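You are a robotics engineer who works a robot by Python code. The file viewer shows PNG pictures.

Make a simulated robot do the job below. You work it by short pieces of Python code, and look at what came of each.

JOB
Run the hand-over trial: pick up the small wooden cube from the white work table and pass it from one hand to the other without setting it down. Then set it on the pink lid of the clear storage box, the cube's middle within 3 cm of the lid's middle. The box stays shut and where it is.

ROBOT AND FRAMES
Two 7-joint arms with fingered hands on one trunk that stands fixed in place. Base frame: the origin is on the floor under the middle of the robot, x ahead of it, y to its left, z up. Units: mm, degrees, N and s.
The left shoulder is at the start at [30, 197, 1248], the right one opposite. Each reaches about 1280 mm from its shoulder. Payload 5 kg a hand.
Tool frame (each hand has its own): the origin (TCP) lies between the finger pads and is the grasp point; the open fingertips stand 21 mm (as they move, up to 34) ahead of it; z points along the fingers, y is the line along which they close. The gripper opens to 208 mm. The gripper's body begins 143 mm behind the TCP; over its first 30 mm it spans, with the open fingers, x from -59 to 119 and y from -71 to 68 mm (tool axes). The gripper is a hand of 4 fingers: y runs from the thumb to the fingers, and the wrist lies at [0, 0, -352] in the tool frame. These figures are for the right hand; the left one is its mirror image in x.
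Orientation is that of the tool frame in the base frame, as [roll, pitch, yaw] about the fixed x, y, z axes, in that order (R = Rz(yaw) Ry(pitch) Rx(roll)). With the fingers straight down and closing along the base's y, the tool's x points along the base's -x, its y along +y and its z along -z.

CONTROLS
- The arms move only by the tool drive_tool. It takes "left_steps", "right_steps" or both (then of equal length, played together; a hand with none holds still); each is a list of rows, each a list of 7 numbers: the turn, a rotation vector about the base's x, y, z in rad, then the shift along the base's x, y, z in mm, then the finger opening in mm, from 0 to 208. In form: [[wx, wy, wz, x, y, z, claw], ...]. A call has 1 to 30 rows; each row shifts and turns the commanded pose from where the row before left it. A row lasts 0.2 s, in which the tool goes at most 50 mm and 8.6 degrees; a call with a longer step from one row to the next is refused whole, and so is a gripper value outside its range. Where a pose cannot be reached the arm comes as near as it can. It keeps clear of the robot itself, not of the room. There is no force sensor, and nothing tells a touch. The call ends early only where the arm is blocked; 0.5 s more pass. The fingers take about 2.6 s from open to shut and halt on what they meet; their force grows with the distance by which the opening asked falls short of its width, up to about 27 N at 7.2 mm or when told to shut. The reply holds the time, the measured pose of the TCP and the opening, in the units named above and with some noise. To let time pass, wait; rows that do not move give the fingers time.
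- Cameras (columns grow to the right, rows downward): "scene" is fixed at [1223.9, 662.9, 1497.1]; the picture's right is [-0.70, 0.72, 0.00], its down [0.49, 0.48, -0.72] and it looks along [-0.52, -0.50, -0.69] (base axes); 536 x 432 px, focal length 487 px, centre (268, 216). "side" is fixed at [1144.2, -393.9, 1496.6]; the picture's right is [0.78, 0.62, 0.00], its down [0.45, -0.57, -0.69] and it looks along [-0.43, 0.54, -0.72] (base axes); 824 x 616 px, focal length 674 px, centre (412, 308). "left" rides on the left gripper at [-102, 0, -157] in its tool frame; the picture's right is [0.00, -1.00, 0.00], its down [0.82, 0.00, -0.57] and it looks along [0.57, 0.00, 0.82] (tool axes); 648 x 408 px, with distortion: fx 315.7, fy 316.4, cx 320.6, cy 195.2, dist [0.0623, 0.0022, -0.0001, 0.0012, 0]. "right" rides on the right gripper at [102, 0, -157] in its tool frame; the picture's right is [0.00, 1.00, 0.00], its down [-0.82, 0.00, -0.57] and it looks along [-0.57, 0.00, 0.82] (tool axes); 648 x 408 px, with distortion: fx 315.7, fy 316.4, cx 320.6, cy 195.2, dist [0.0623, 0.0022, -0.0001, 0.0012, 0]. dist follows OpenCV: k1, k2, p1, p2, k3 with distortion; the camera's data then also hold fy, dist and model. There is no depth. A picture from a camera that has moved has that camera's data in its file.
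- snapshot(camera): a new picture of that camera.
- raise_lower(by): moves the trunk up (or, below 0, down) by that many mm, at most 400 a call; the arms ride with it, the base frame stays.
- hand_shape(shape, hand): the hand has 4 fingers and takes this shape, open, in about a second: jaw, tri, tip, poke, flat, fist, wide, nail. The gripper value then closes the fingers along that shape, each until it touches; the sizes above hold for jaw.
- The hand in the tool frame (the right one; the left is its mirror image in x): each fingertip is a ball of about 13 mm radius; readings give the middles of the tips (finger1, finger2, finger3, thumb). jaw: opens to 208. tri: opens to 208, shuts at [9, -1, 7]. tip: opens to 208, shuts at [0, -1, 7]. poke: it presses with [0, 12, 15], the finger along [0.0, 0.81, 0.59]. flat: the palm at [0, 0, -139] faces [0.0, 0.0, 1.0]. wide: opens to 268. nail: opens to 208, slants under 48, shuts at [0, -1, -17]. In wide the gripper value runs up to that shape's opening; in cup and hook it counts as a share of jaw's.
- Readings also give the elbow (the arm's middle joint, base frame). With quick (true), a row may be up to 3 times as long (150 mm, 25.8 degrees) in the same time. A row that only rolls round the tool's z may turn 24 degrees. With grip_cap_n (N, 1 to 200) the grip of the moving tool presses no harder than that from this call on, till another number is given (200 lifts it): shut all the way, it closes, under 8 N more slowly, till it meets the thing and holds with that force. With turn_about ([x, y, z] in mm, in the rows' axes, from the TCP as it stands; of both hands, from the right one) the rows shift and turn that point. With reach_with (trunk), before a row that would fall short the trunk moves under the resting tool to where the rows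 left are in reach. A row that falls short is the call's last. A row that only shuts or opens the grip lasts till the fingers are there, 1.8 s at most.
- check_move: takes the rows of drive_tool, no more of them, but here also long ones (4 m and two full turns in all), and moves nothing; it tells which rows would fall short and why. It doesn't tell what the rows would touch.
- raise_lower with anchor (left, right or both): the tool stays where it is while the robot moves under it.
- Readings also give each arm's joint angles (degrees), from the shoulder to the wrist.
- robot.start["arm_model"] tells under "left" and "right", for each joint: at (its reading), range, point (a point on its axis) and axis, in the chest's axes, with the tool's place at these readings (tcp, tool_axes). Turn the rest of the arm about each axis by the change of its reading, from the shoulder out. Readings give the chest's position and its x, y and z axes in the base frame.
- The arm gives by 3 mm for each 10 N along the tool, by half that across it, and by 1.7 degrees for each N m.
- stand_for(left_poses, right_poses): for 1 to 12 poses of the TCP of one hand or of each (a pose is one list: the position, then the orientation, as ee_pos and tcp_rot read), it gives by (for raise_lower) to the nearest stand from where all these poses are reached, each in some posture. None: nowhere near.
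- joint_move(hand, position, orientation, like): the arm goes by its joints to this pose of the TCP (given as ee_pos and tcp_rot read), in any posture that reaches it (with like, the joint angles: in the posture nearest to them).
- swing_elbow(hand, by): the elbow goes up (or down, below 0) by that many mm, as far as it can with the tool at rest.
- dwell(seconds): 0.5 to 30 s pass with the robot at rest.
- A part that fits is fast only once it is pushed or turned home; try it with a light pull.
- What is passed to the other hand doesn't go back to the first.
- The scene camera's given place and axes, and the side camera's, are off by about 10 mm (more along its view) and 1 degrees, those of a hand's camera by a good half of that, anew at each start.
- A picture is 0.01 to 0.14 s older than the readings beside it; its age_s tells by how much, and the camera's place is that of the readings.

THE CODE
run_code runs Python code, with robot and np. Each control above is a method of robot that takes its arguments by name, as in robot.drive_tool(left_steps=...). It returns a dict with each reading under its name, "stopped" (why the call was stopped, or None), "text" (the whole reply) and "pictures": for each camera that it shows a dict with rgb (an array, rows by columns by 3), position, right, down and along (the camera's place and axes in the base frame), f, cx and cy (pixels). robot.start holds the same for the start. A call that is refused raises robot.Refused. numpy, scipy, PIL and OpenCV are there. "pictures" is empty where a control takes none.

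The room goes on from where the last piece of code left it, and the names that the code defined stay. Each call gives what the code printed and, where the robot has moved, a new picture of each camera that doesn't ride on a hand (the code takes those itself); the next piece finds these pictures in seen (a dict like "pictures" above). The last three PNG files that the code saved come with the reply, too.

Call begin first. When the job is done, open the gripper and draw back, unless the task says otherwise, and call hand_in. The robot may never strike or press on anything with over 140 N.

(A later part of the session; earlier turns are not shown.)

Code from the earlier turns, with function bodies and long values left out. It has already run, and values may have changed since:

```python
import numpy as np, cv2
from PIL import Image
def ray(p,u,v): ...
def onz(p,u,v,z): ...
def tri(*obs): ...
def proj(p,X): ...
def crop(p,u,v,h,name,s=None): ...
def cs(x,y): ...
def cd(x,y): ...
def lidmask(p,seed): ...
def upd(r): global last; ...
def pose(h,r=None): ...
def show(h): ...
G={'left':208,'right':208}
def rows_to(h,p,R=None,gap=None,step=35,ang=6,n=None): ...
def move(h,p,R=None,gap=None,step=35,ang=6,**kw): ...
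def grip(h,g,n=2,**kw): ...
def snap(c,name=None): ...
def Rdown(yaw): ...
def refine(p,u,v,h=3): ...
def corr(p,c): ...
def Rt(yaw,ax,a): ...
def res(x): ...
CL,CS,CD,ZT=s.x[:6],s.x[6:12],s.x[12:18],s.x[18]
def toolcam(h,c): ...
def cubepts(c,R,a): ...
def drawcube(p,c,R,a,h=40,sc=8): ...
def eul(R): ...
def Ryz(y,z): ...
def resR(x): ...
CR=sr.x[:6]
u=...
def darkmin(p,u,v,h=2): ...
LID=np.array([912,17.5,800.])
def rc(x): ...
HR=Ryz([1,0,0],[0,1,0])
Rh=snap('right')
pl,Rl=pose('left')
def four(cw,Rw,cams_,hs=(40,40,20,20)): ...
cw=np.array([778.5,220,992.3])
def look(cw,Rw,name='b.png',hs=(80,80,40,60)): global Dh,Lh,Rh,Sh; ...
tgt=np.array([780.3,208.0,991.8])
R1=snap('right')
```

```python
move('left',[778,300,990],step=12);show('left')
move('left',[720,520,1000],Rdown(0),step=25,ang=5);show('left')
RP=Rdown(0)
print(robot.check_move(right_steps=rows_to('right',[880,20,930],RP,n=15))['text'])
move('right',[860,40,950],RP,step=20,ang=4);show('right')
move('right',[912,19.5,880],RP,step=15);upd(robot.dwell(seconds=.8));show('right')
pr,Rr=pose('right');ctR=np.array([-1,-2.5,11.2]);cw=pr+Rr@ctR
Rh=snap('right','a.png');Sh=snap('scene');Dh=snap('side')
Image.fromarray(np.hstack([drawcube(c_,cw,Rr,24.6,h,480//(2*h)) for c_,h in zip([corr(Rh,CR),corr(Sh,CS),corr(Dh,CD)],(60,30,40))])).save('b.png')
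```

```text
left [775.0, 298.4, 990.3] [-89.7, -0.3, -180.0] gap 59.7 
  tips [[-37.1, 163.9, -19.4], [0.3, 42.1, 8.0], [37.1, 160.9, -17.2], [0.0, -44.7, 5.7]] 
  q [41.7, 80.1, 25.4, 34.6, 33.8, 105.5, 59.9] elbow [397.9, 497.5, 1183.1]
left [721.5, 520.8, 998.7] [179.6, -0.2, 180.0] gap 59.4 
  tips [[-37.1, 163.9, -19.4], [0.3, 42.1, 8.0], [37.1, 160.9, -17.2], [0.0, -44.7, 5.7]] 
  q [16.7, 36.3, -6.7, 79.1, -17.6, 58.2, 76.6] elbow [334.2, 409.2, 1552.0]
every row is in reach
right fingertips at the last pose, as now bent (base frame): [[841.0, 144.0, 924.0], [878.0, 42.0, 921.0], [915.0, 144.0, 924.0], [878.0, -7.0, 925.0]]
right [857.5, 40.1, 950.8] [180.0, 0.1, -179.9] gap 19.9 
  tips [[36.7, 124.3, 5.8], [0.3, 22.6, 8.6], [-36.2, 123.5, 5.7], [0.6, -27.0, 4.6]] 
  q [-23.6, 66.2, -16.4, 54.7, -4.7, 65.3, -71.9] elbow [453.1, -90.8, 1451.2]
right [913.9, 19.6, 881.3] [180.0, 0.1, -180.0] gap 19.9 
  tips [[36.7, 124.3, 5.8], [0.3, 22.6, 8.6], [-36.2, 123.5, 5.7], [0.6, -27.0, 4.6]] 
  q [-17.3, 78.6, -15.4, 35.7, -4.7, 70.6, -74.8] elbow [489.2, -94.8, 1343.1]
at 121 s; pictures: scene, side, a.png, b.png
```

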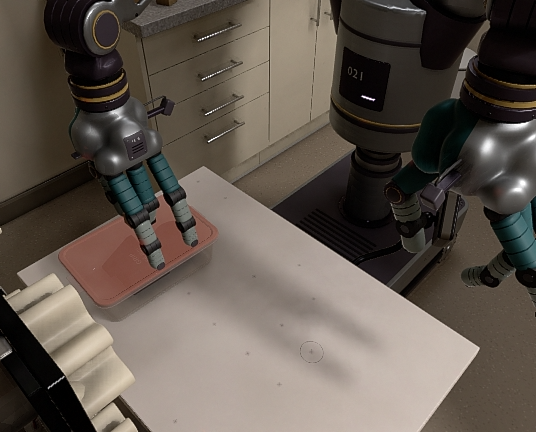

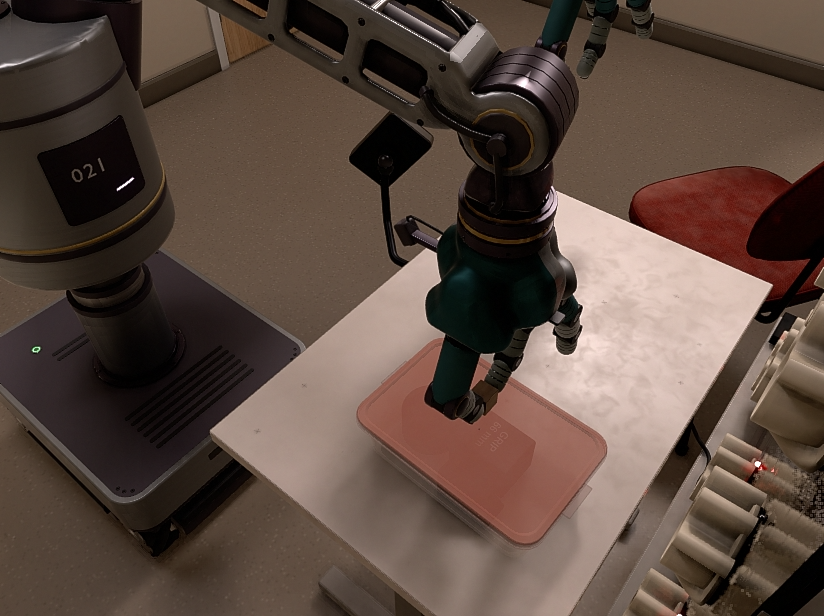

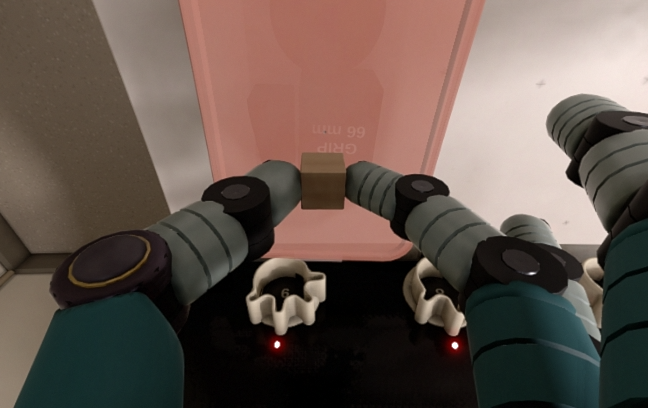

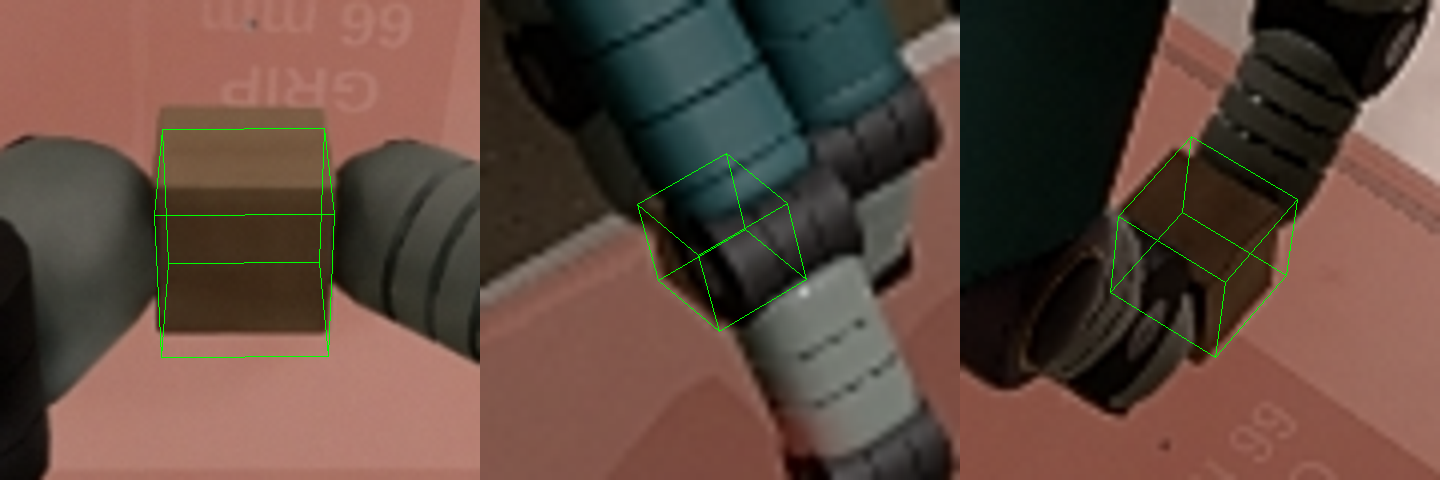

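```python
ctR=np.array([1.5,-2.8,12.0])
tp=np.array([*LID[:2],0])-RP@ctR*[1,1,0];print(tp)
move('right',tp+[0,0,850],RP,step=10);upd(robot.dwell(seconds=.4));show('right');Ra=snap('right')
move('right',tp+[0,0,829],RP,step=5);upd(robot.dwell(seconds=.6));show('right')
def lookR(name='b.png'):
    global Rh,Sh,Dh,cw
    pr,Rr=pose('right');cw=pr+Rr@ctR
    Rh=snap('right');Sh=snap('scene');Dh=snap('side')
    Image.fromarray(np.hstack([drawcube(c_,cw,Rr,24.6,h,640//(2*h)) for c_,h in zip([corr(Rh,CR),corr(Dh,CD)],(80,40))])).save(name)
lookR()
u=proj(corr(Ra,CR),LID);print(u);crop(Ra,324,170,50,'a.png')
```

```text
[913.5  20.3   0. ]
Traceback (most recent call last):
  File "code29", line 4, in <module>
    move('right',tp+[0,0,850],RP,step=10);upd(robot.dwell(seconds=.4));show('right');Ra=snap('right')
                                              ~~~~~~~~~~~^^^^^^^^^^^^
Refused: 0.4 is not a number from 0.5 to 30
at 122 s; pictures: scene, side
```

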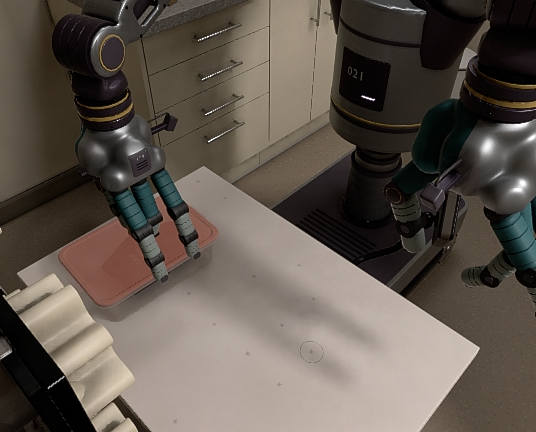

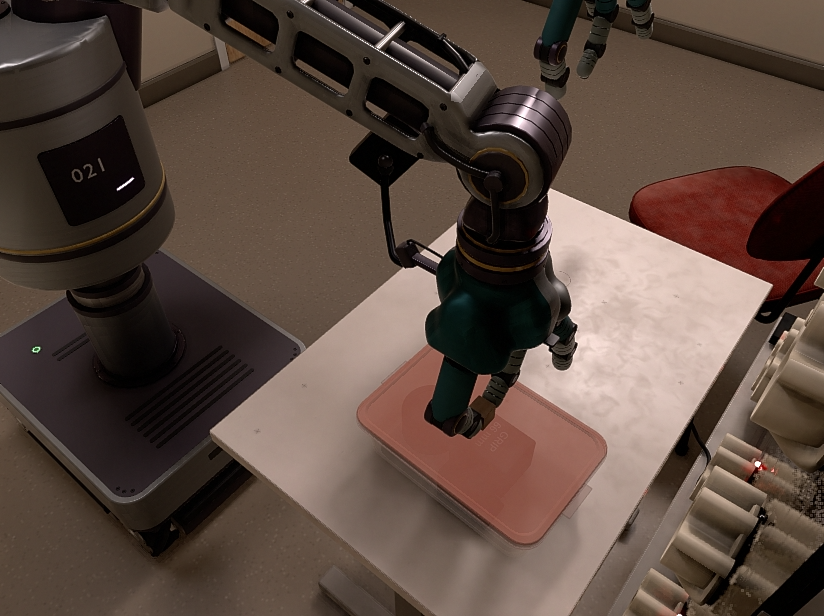

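```python
upd(robot.dwell(seconds=.5));show('right');Ra=snap('right')
move('right',tp+[0,0,829],RP,step=5);upd(robot.dwell(seconds=.6));show('right')
def lookR(name='b.png'):
    global Rh,Sh,Dh,cw
    pr,Rr=pose('right');cw=pr+Rr@ctR
    Rh=snap('right');Sh=snap('scene');Dh=snap('side')
    Image.fromarray(np.hstack([drawcube(c_,cw,Rr,24.6,h,640//(2*h)) for c_,h in zip([corr(Rh,CR),corr(Dh,CD)],(80,40))])).save(name)
lookR()
u=proj(corr(Ra,CR),LID);print(u);crop(Ra,324,170,50,'a.png')
```

```text
right [911.7, 19.9, 850.1] [180.0, 0.1, -180.0] gap 19.9 
  tips [[36.7, 124.3, 5.8], [0.3, 22.6, 8.6], [-36.2, 123.5, 5.7], [0.6, -27.0, 4.6]] 
  q [-16.6, 80.6, -15.2, 35.5, -4.8, 68.6, -74.7] elbow [489.2, -90.8, 1323.4]
right [915.1, 21.2, 827.2] [180.0, 0.1, -180.0] gap 19.9 
  tips [[36.7, 124.3, 5.8], [0.3, 22.6, 8.6], [-36.2, 123.5, 5.7], [0.6, -27.0, 4.6]] 
  q [-15.8, 83.1, -15.0, 32.9, -4.9, 68.6, -74.8] elbow [496.1, -88.5, 1301.8]
[322.   153.78]
at 125 s; pictures: scene, side, b.png, a.png
```

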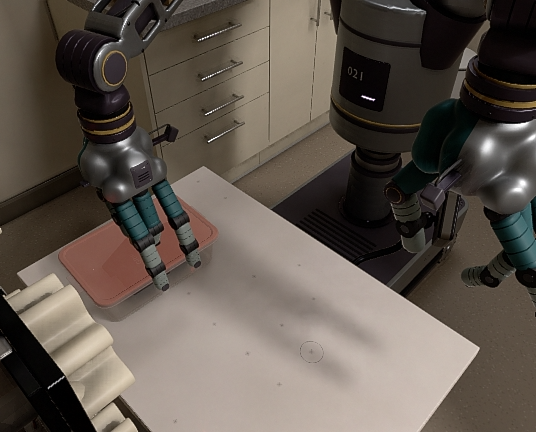

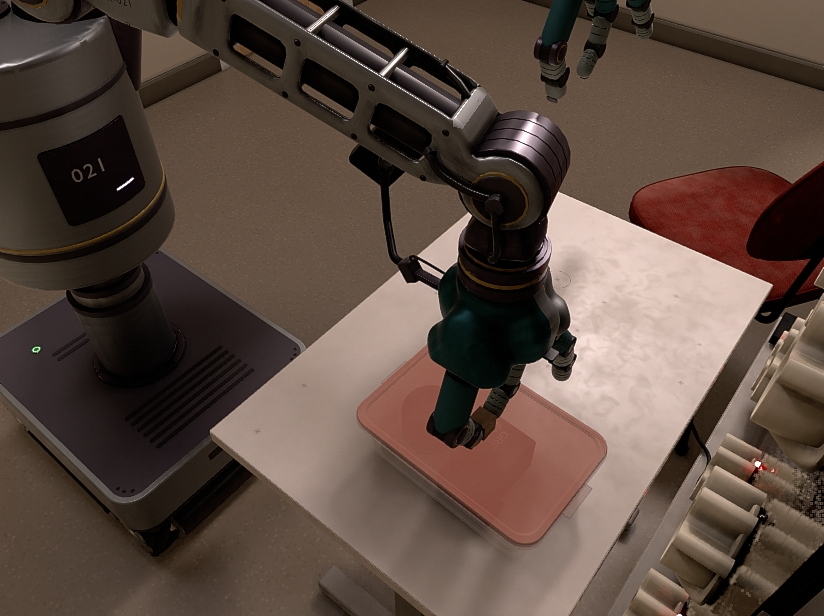

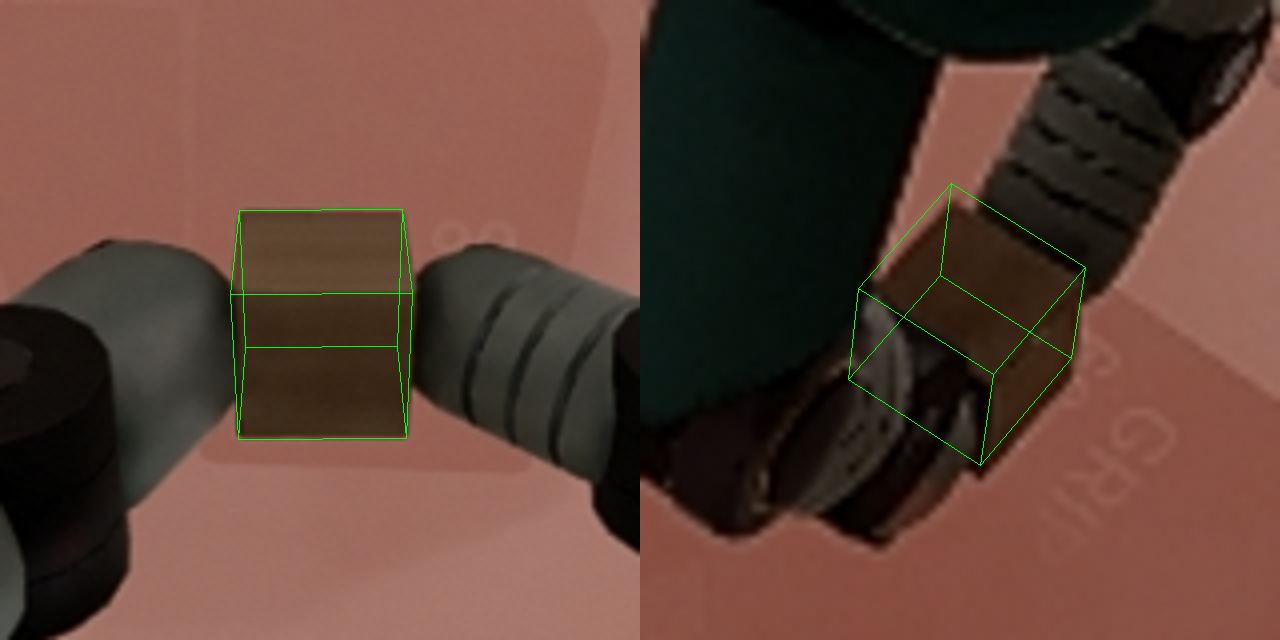

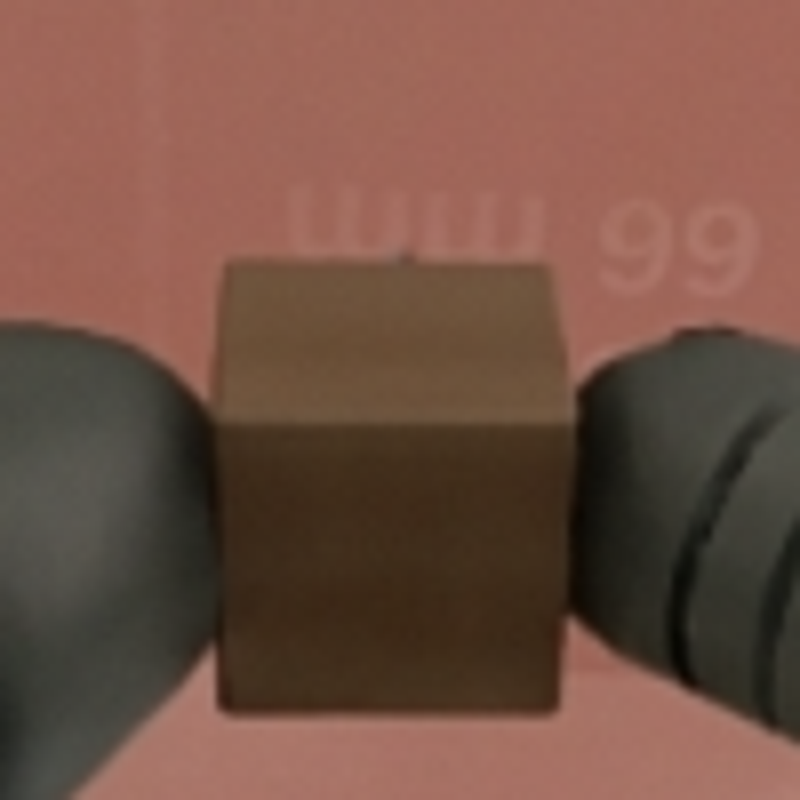

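```python
prev=Rh
upd(robot.drive_tool(right_steps=[[0,0,0,-0.5,0,-1.3,0]]*3));upd(robot.dwell(seconds=.6));show('right')
lookR()
```

```text
right [914.3, 21.3, 826.3] [179.9, 0.2, -180.0] gap 20.3 
  tips [[36.7, 124.3, 5.8], [0.3, 22.6, 8.6], [-36.2, 123.5, 5.7], [-0.2, -26.0, 4.6]] 
  q [-15.8, 82.8, -15.0, 33.6, -4.9, 68.1, -74.7] elbow [495.9, -90.7, 1305.7]
at 126 s; pictures: scene, side, b.png
```

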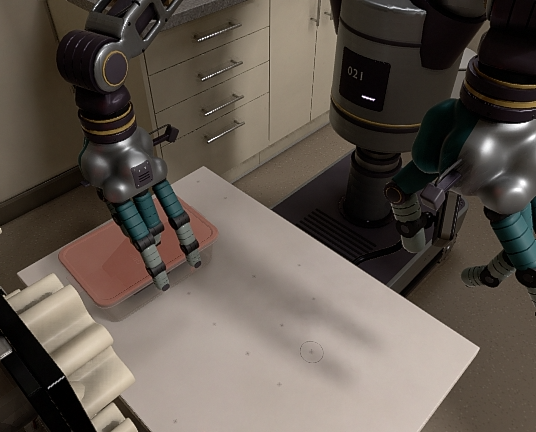

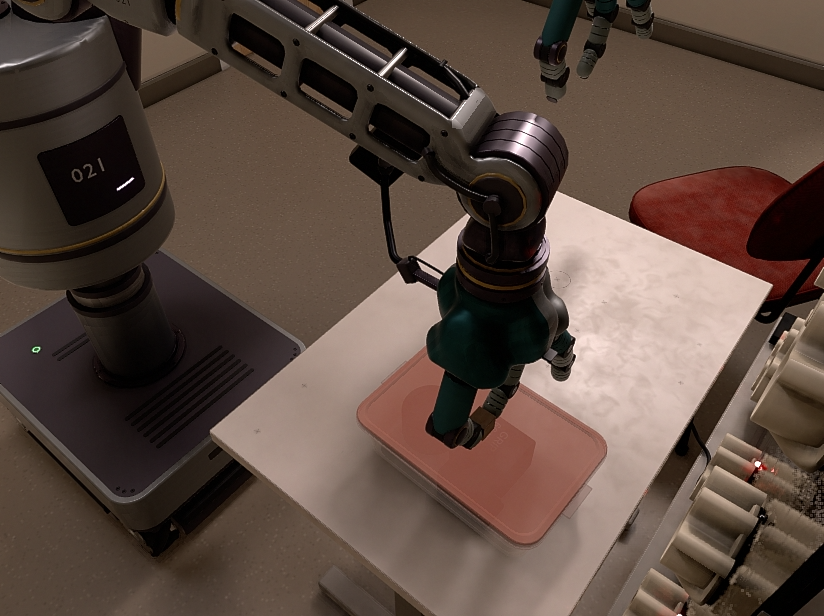

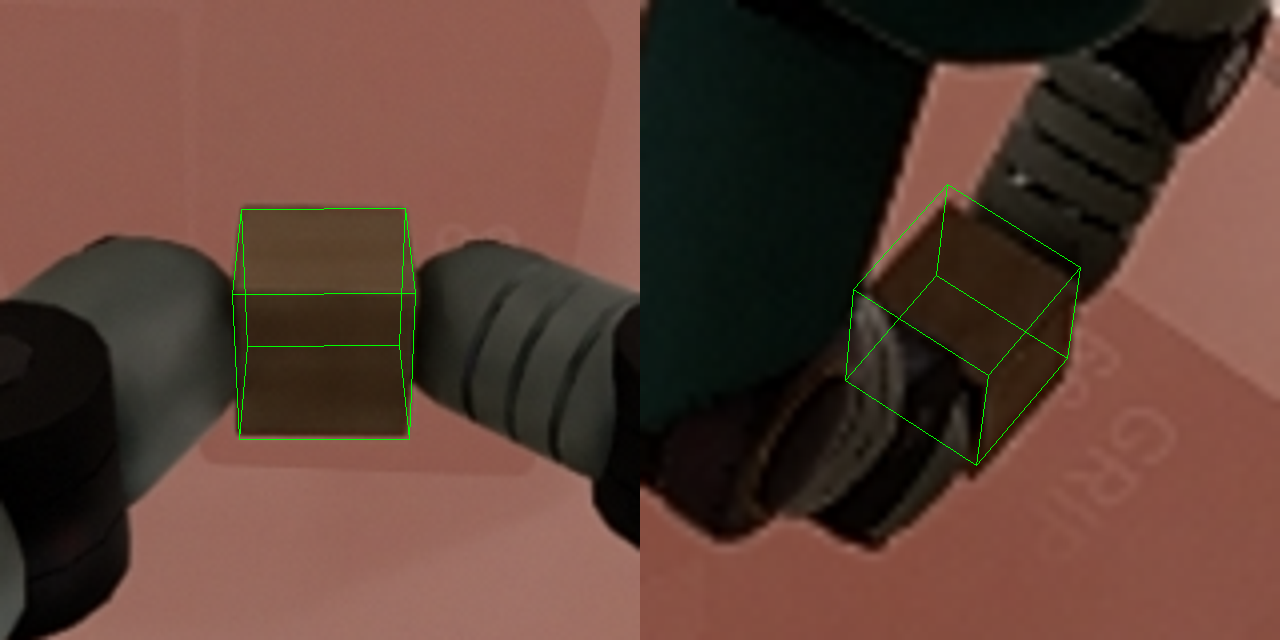

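```python
upd(robot.drive_tool(right_steps=[[0,0,0,0,0,-1.0,0]]*2));upd(robot.dwell(seconds=.6));show('right')
lookR()
```

```text
right [914.4, 21.3, 826.0] [179.7, -0.1, 180.0] gap 20.0 
  tips [[36.7, 124.3, 5.8], [0.3, 22.6, 8.6], [-36.2, 123.5, 5.7], [-0.2, -26.0, 4.6]] 
  q [-15.5, 83.3, -14.8, 32.5, -4.8, 68.9, -74.9] elbow [495.2, -91.3, 1300.4]
at 128 s; pictures: scene, side, b.png
```

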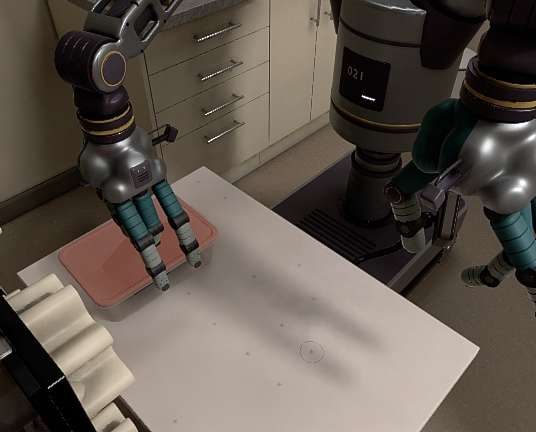

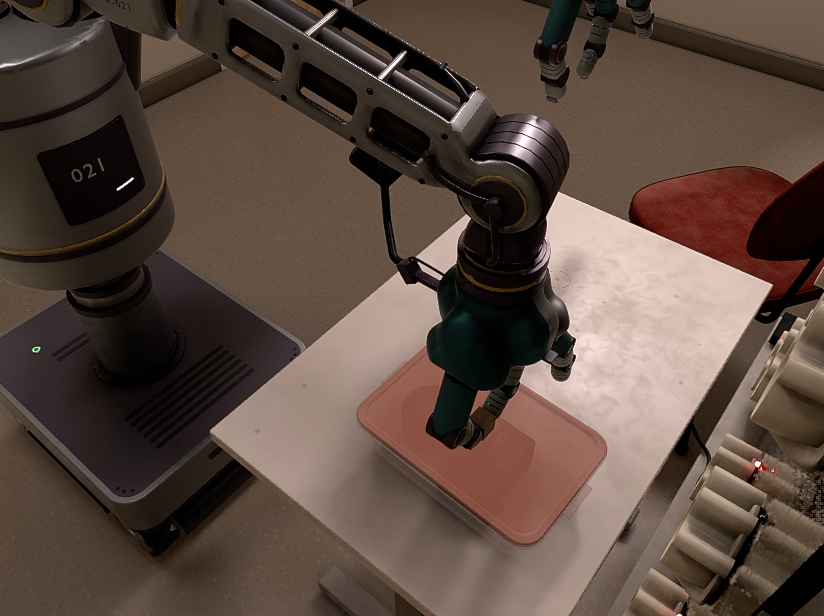

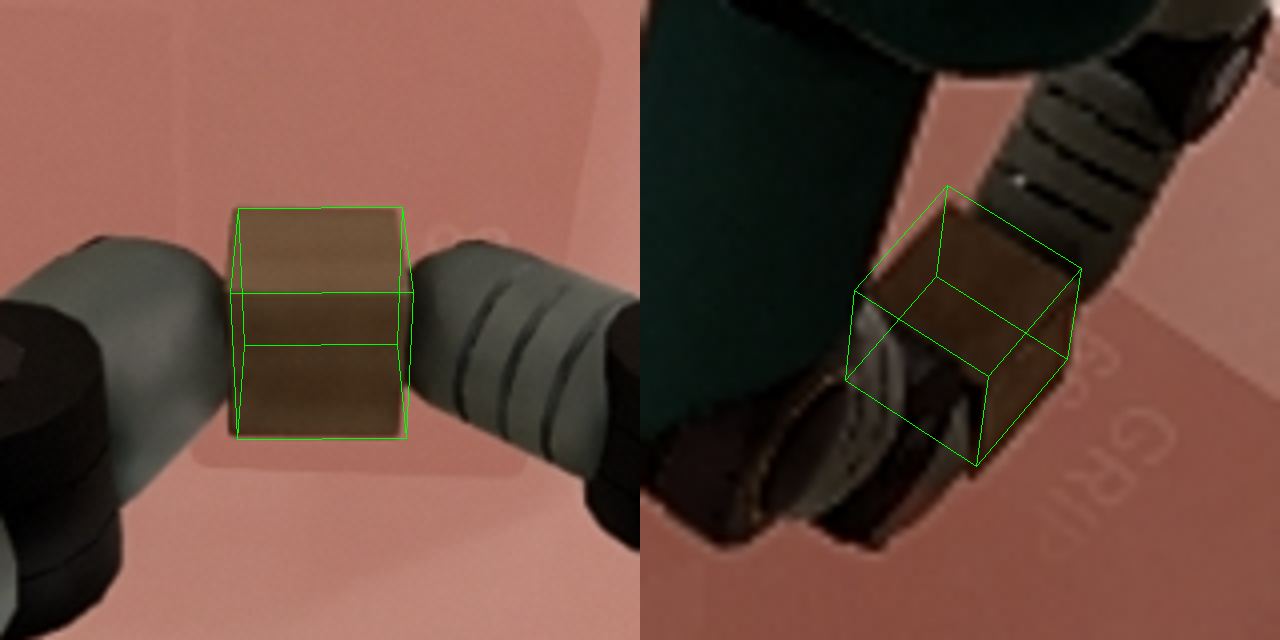

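```python
upd(robot.drive_tool(right_steps=[[0,0,0,0,0,1.0,0]]*2));show('right')
grip('right',60,3);upd(robot.dwell(seconds=.6));show('right')
R_open=snap('right')
p,R=pose('right')
move('right',p+[0,0,40],step=8);move('right',p+[-20,0,110],step=20);upd(robot.dwell(seconds=.6));show('right')
R_up=snap('right')
Image.fromarray(np.vstack([R_open['rgb'],R_up['rgb']])).save('a.png')
```

```text
right [914.4, 21.3, 826.0] [179.7, -0.1, 180.0] gap 20.0 
  tips [[36.7, 124.3, 5.8], [0.3, 22.6, 8.6], [-36.2, 123.5, 5.7], [-0.2, -26.0, 4.6]] 
  q [-15.5, 83.3, -14.8, 32.5, -4.8, 68.9, -74.9] elbow [495.2, -91.3, 1300.4]
right [912.4, 19.3, 825.0] [-179.8, -0.1, -179.9] gap 59.1 
  tips [[37.2, 163.8, -19.9], [0.5, 42.9, 8.6], [-37.5, 162.8, -19.2], [0.1, -45.6, 6.1]] 
  q [-15.7, 83.2, -15.0, 32.7, -5.0, 68.9, -74.7] elbow [493.4, -90.7, 1302.0]
right [891.5, 19.2, 935.0] [179.7, -0.2, -180.0] gap 60.7 
  tips [[37.2, 163.8, -19.9], [0.5, 42.9, 8.6], [-36.5, 164.1, -18.4], [0.0, -45.2, 6.2]] 
  q [-19.4, 70.9, -14.5, 45.0, -5.7, 69.5, -73.9] elbow [474.0, -101.0, 1405.3]
at 135 s; pictures: scene, side, a.png
```

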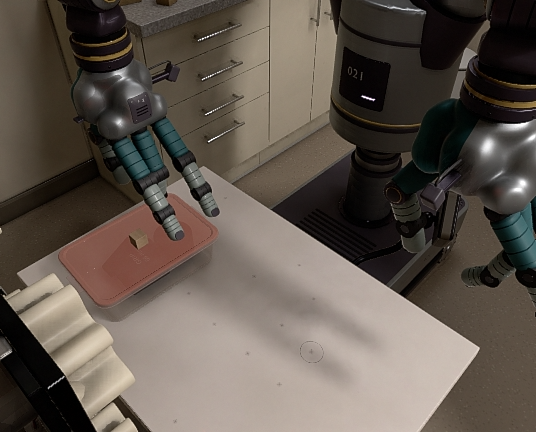

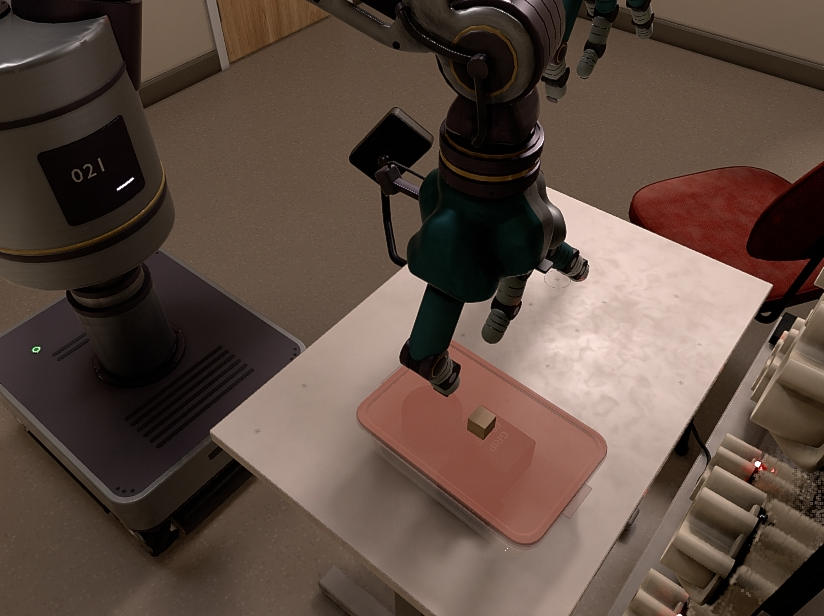

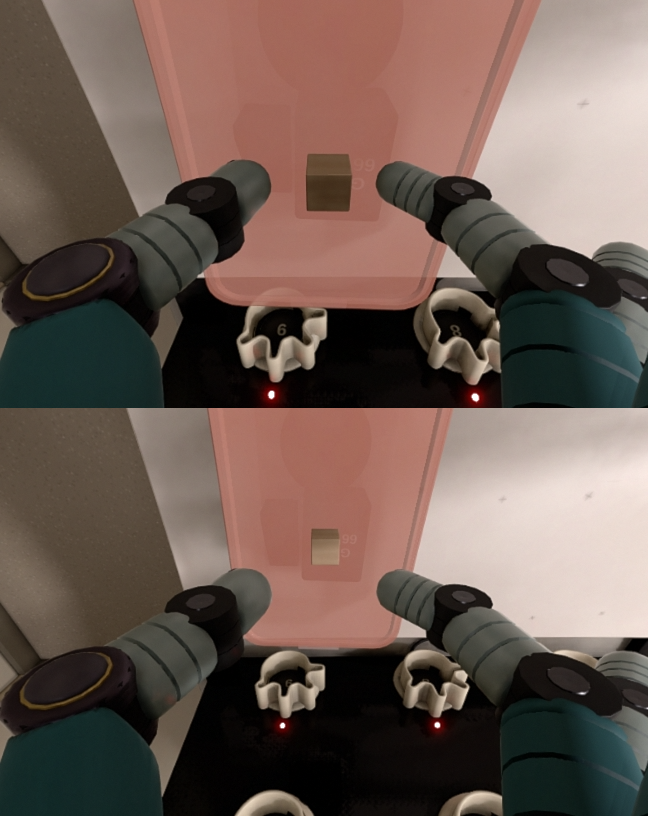

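```python
move('right',[760,-210,1010],RP,step=30)
G['left']=G['right']=208
upd(robot.drive_tool(left_steps=[[0,0,0,0,0,0,208]]*3,right_steps=[[0,0,0,0,0,0,208]]*3));upd(robot.dwell(seconds=2));show('left');show('right')
Sf=snap('scene');Df=snap('side')
for p,c,seed in((Sf,CS,(110,270)),(Df,CD,(540,480))):
    pc=corr(p,c);Q=np.array([onz(pc,u,v,798)[:2] for u,v in lidmask(p,seed)],np.float32);print(np.round(np.hstack(cv2.minAreaRect(Q)),1))
print('cube',tri((corr(Sf,CS),138.5,240),(corr(Df,CD),481.5,422),(corr(R_up,CR),325.5,138.5)))
Image.fromarray(np.hstack([drawcube(c_,[912,17.5,814],np.eye(3),24.6,40,6) for c_ in(corr(Sf,CS),corr(Df,CD),corr(R_up,CR))])).save('a.png')
```

```text
left [720.7, 520.8, 999.4] [179.6, -0.1, 180.0] gap 206.7 
  tips [[-37.1, 163.9, -19.4], [0.4, 116.1, 8.6], [37.1, 160.9, -17.2], [-0.2, -120.1, 6.0]] 
  q [16.7, 36.2, -6.8, 79.0, -17.5, 58.2, 76.5] elbow [333.9, 411.6, 1554.2]
right [759.9, -208.9, 1010.9] [-179.8, 0.0, -179.9] gap 207.9 
  tips [[37.2, 163.8, -19.9], [-0.4, 116.4, 9.8], [-37.4, 164.0, -20.1], [-0.2, -119.9, 5.7]] 
  q [-15.3, 41.4, -19.9, 85.7, -8.8, 54.7, -84.9] elbow [369.6, -237.6, 1585.4]
[911.9  16.3 186.3 274.8  87.4]
[911.9  16.2 187.1 276.8  87.1]
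cube (array([914.46,  19.71, 811.76]), [0.5, 0.9, 0.7])
at 142 s; pictures: scene, side, a.png
```

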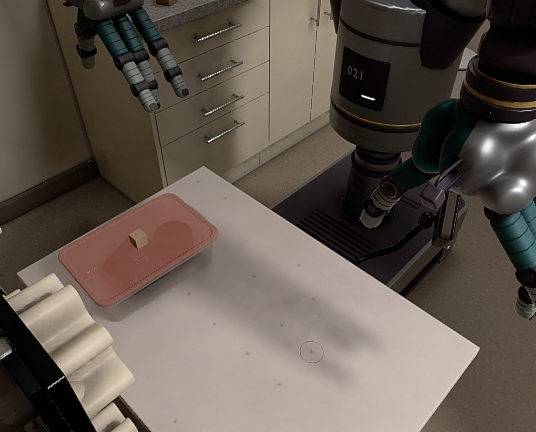

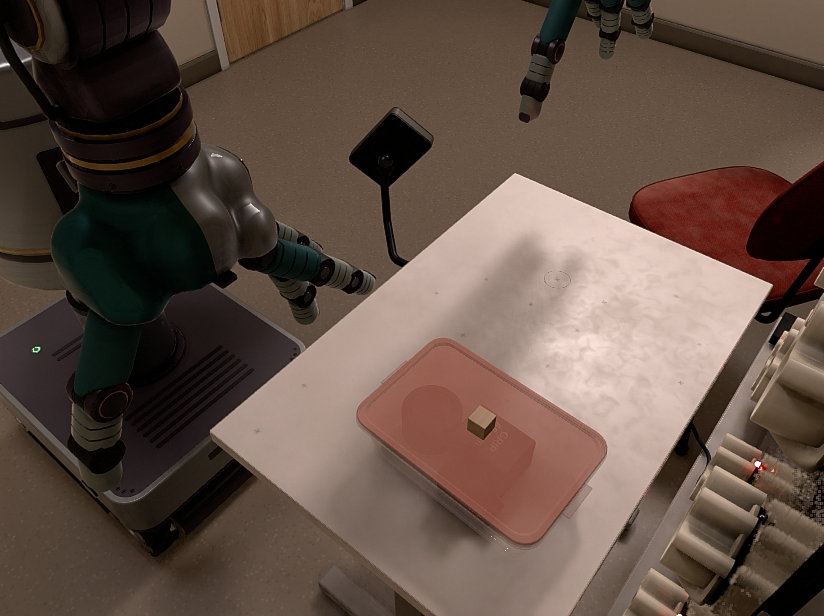

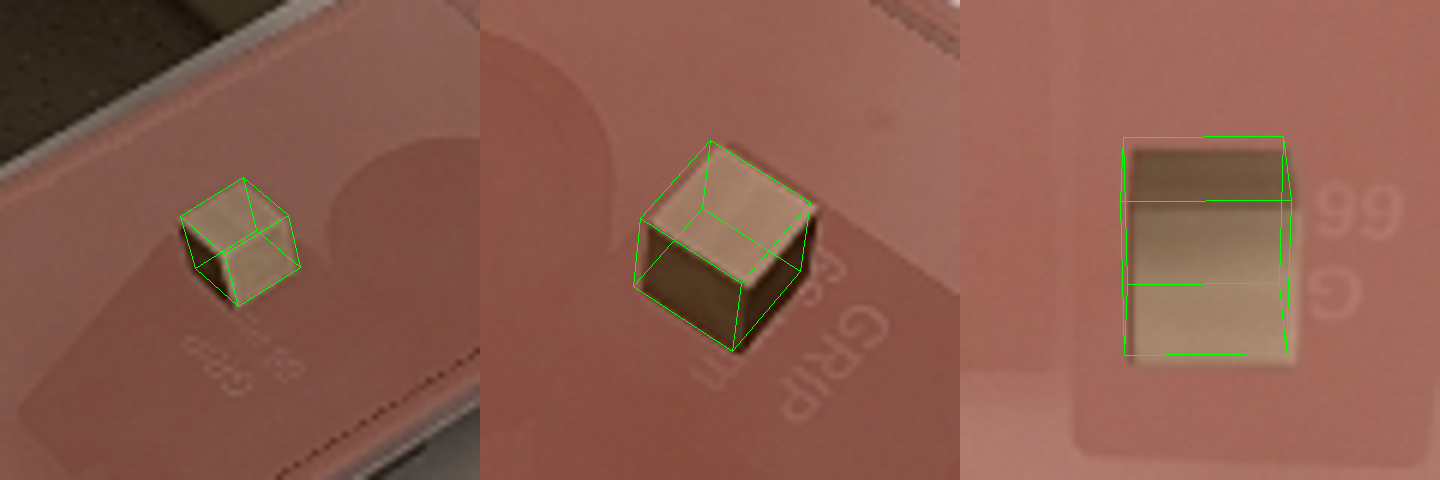

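Request:
hand_in()

```text
Handed in.
```

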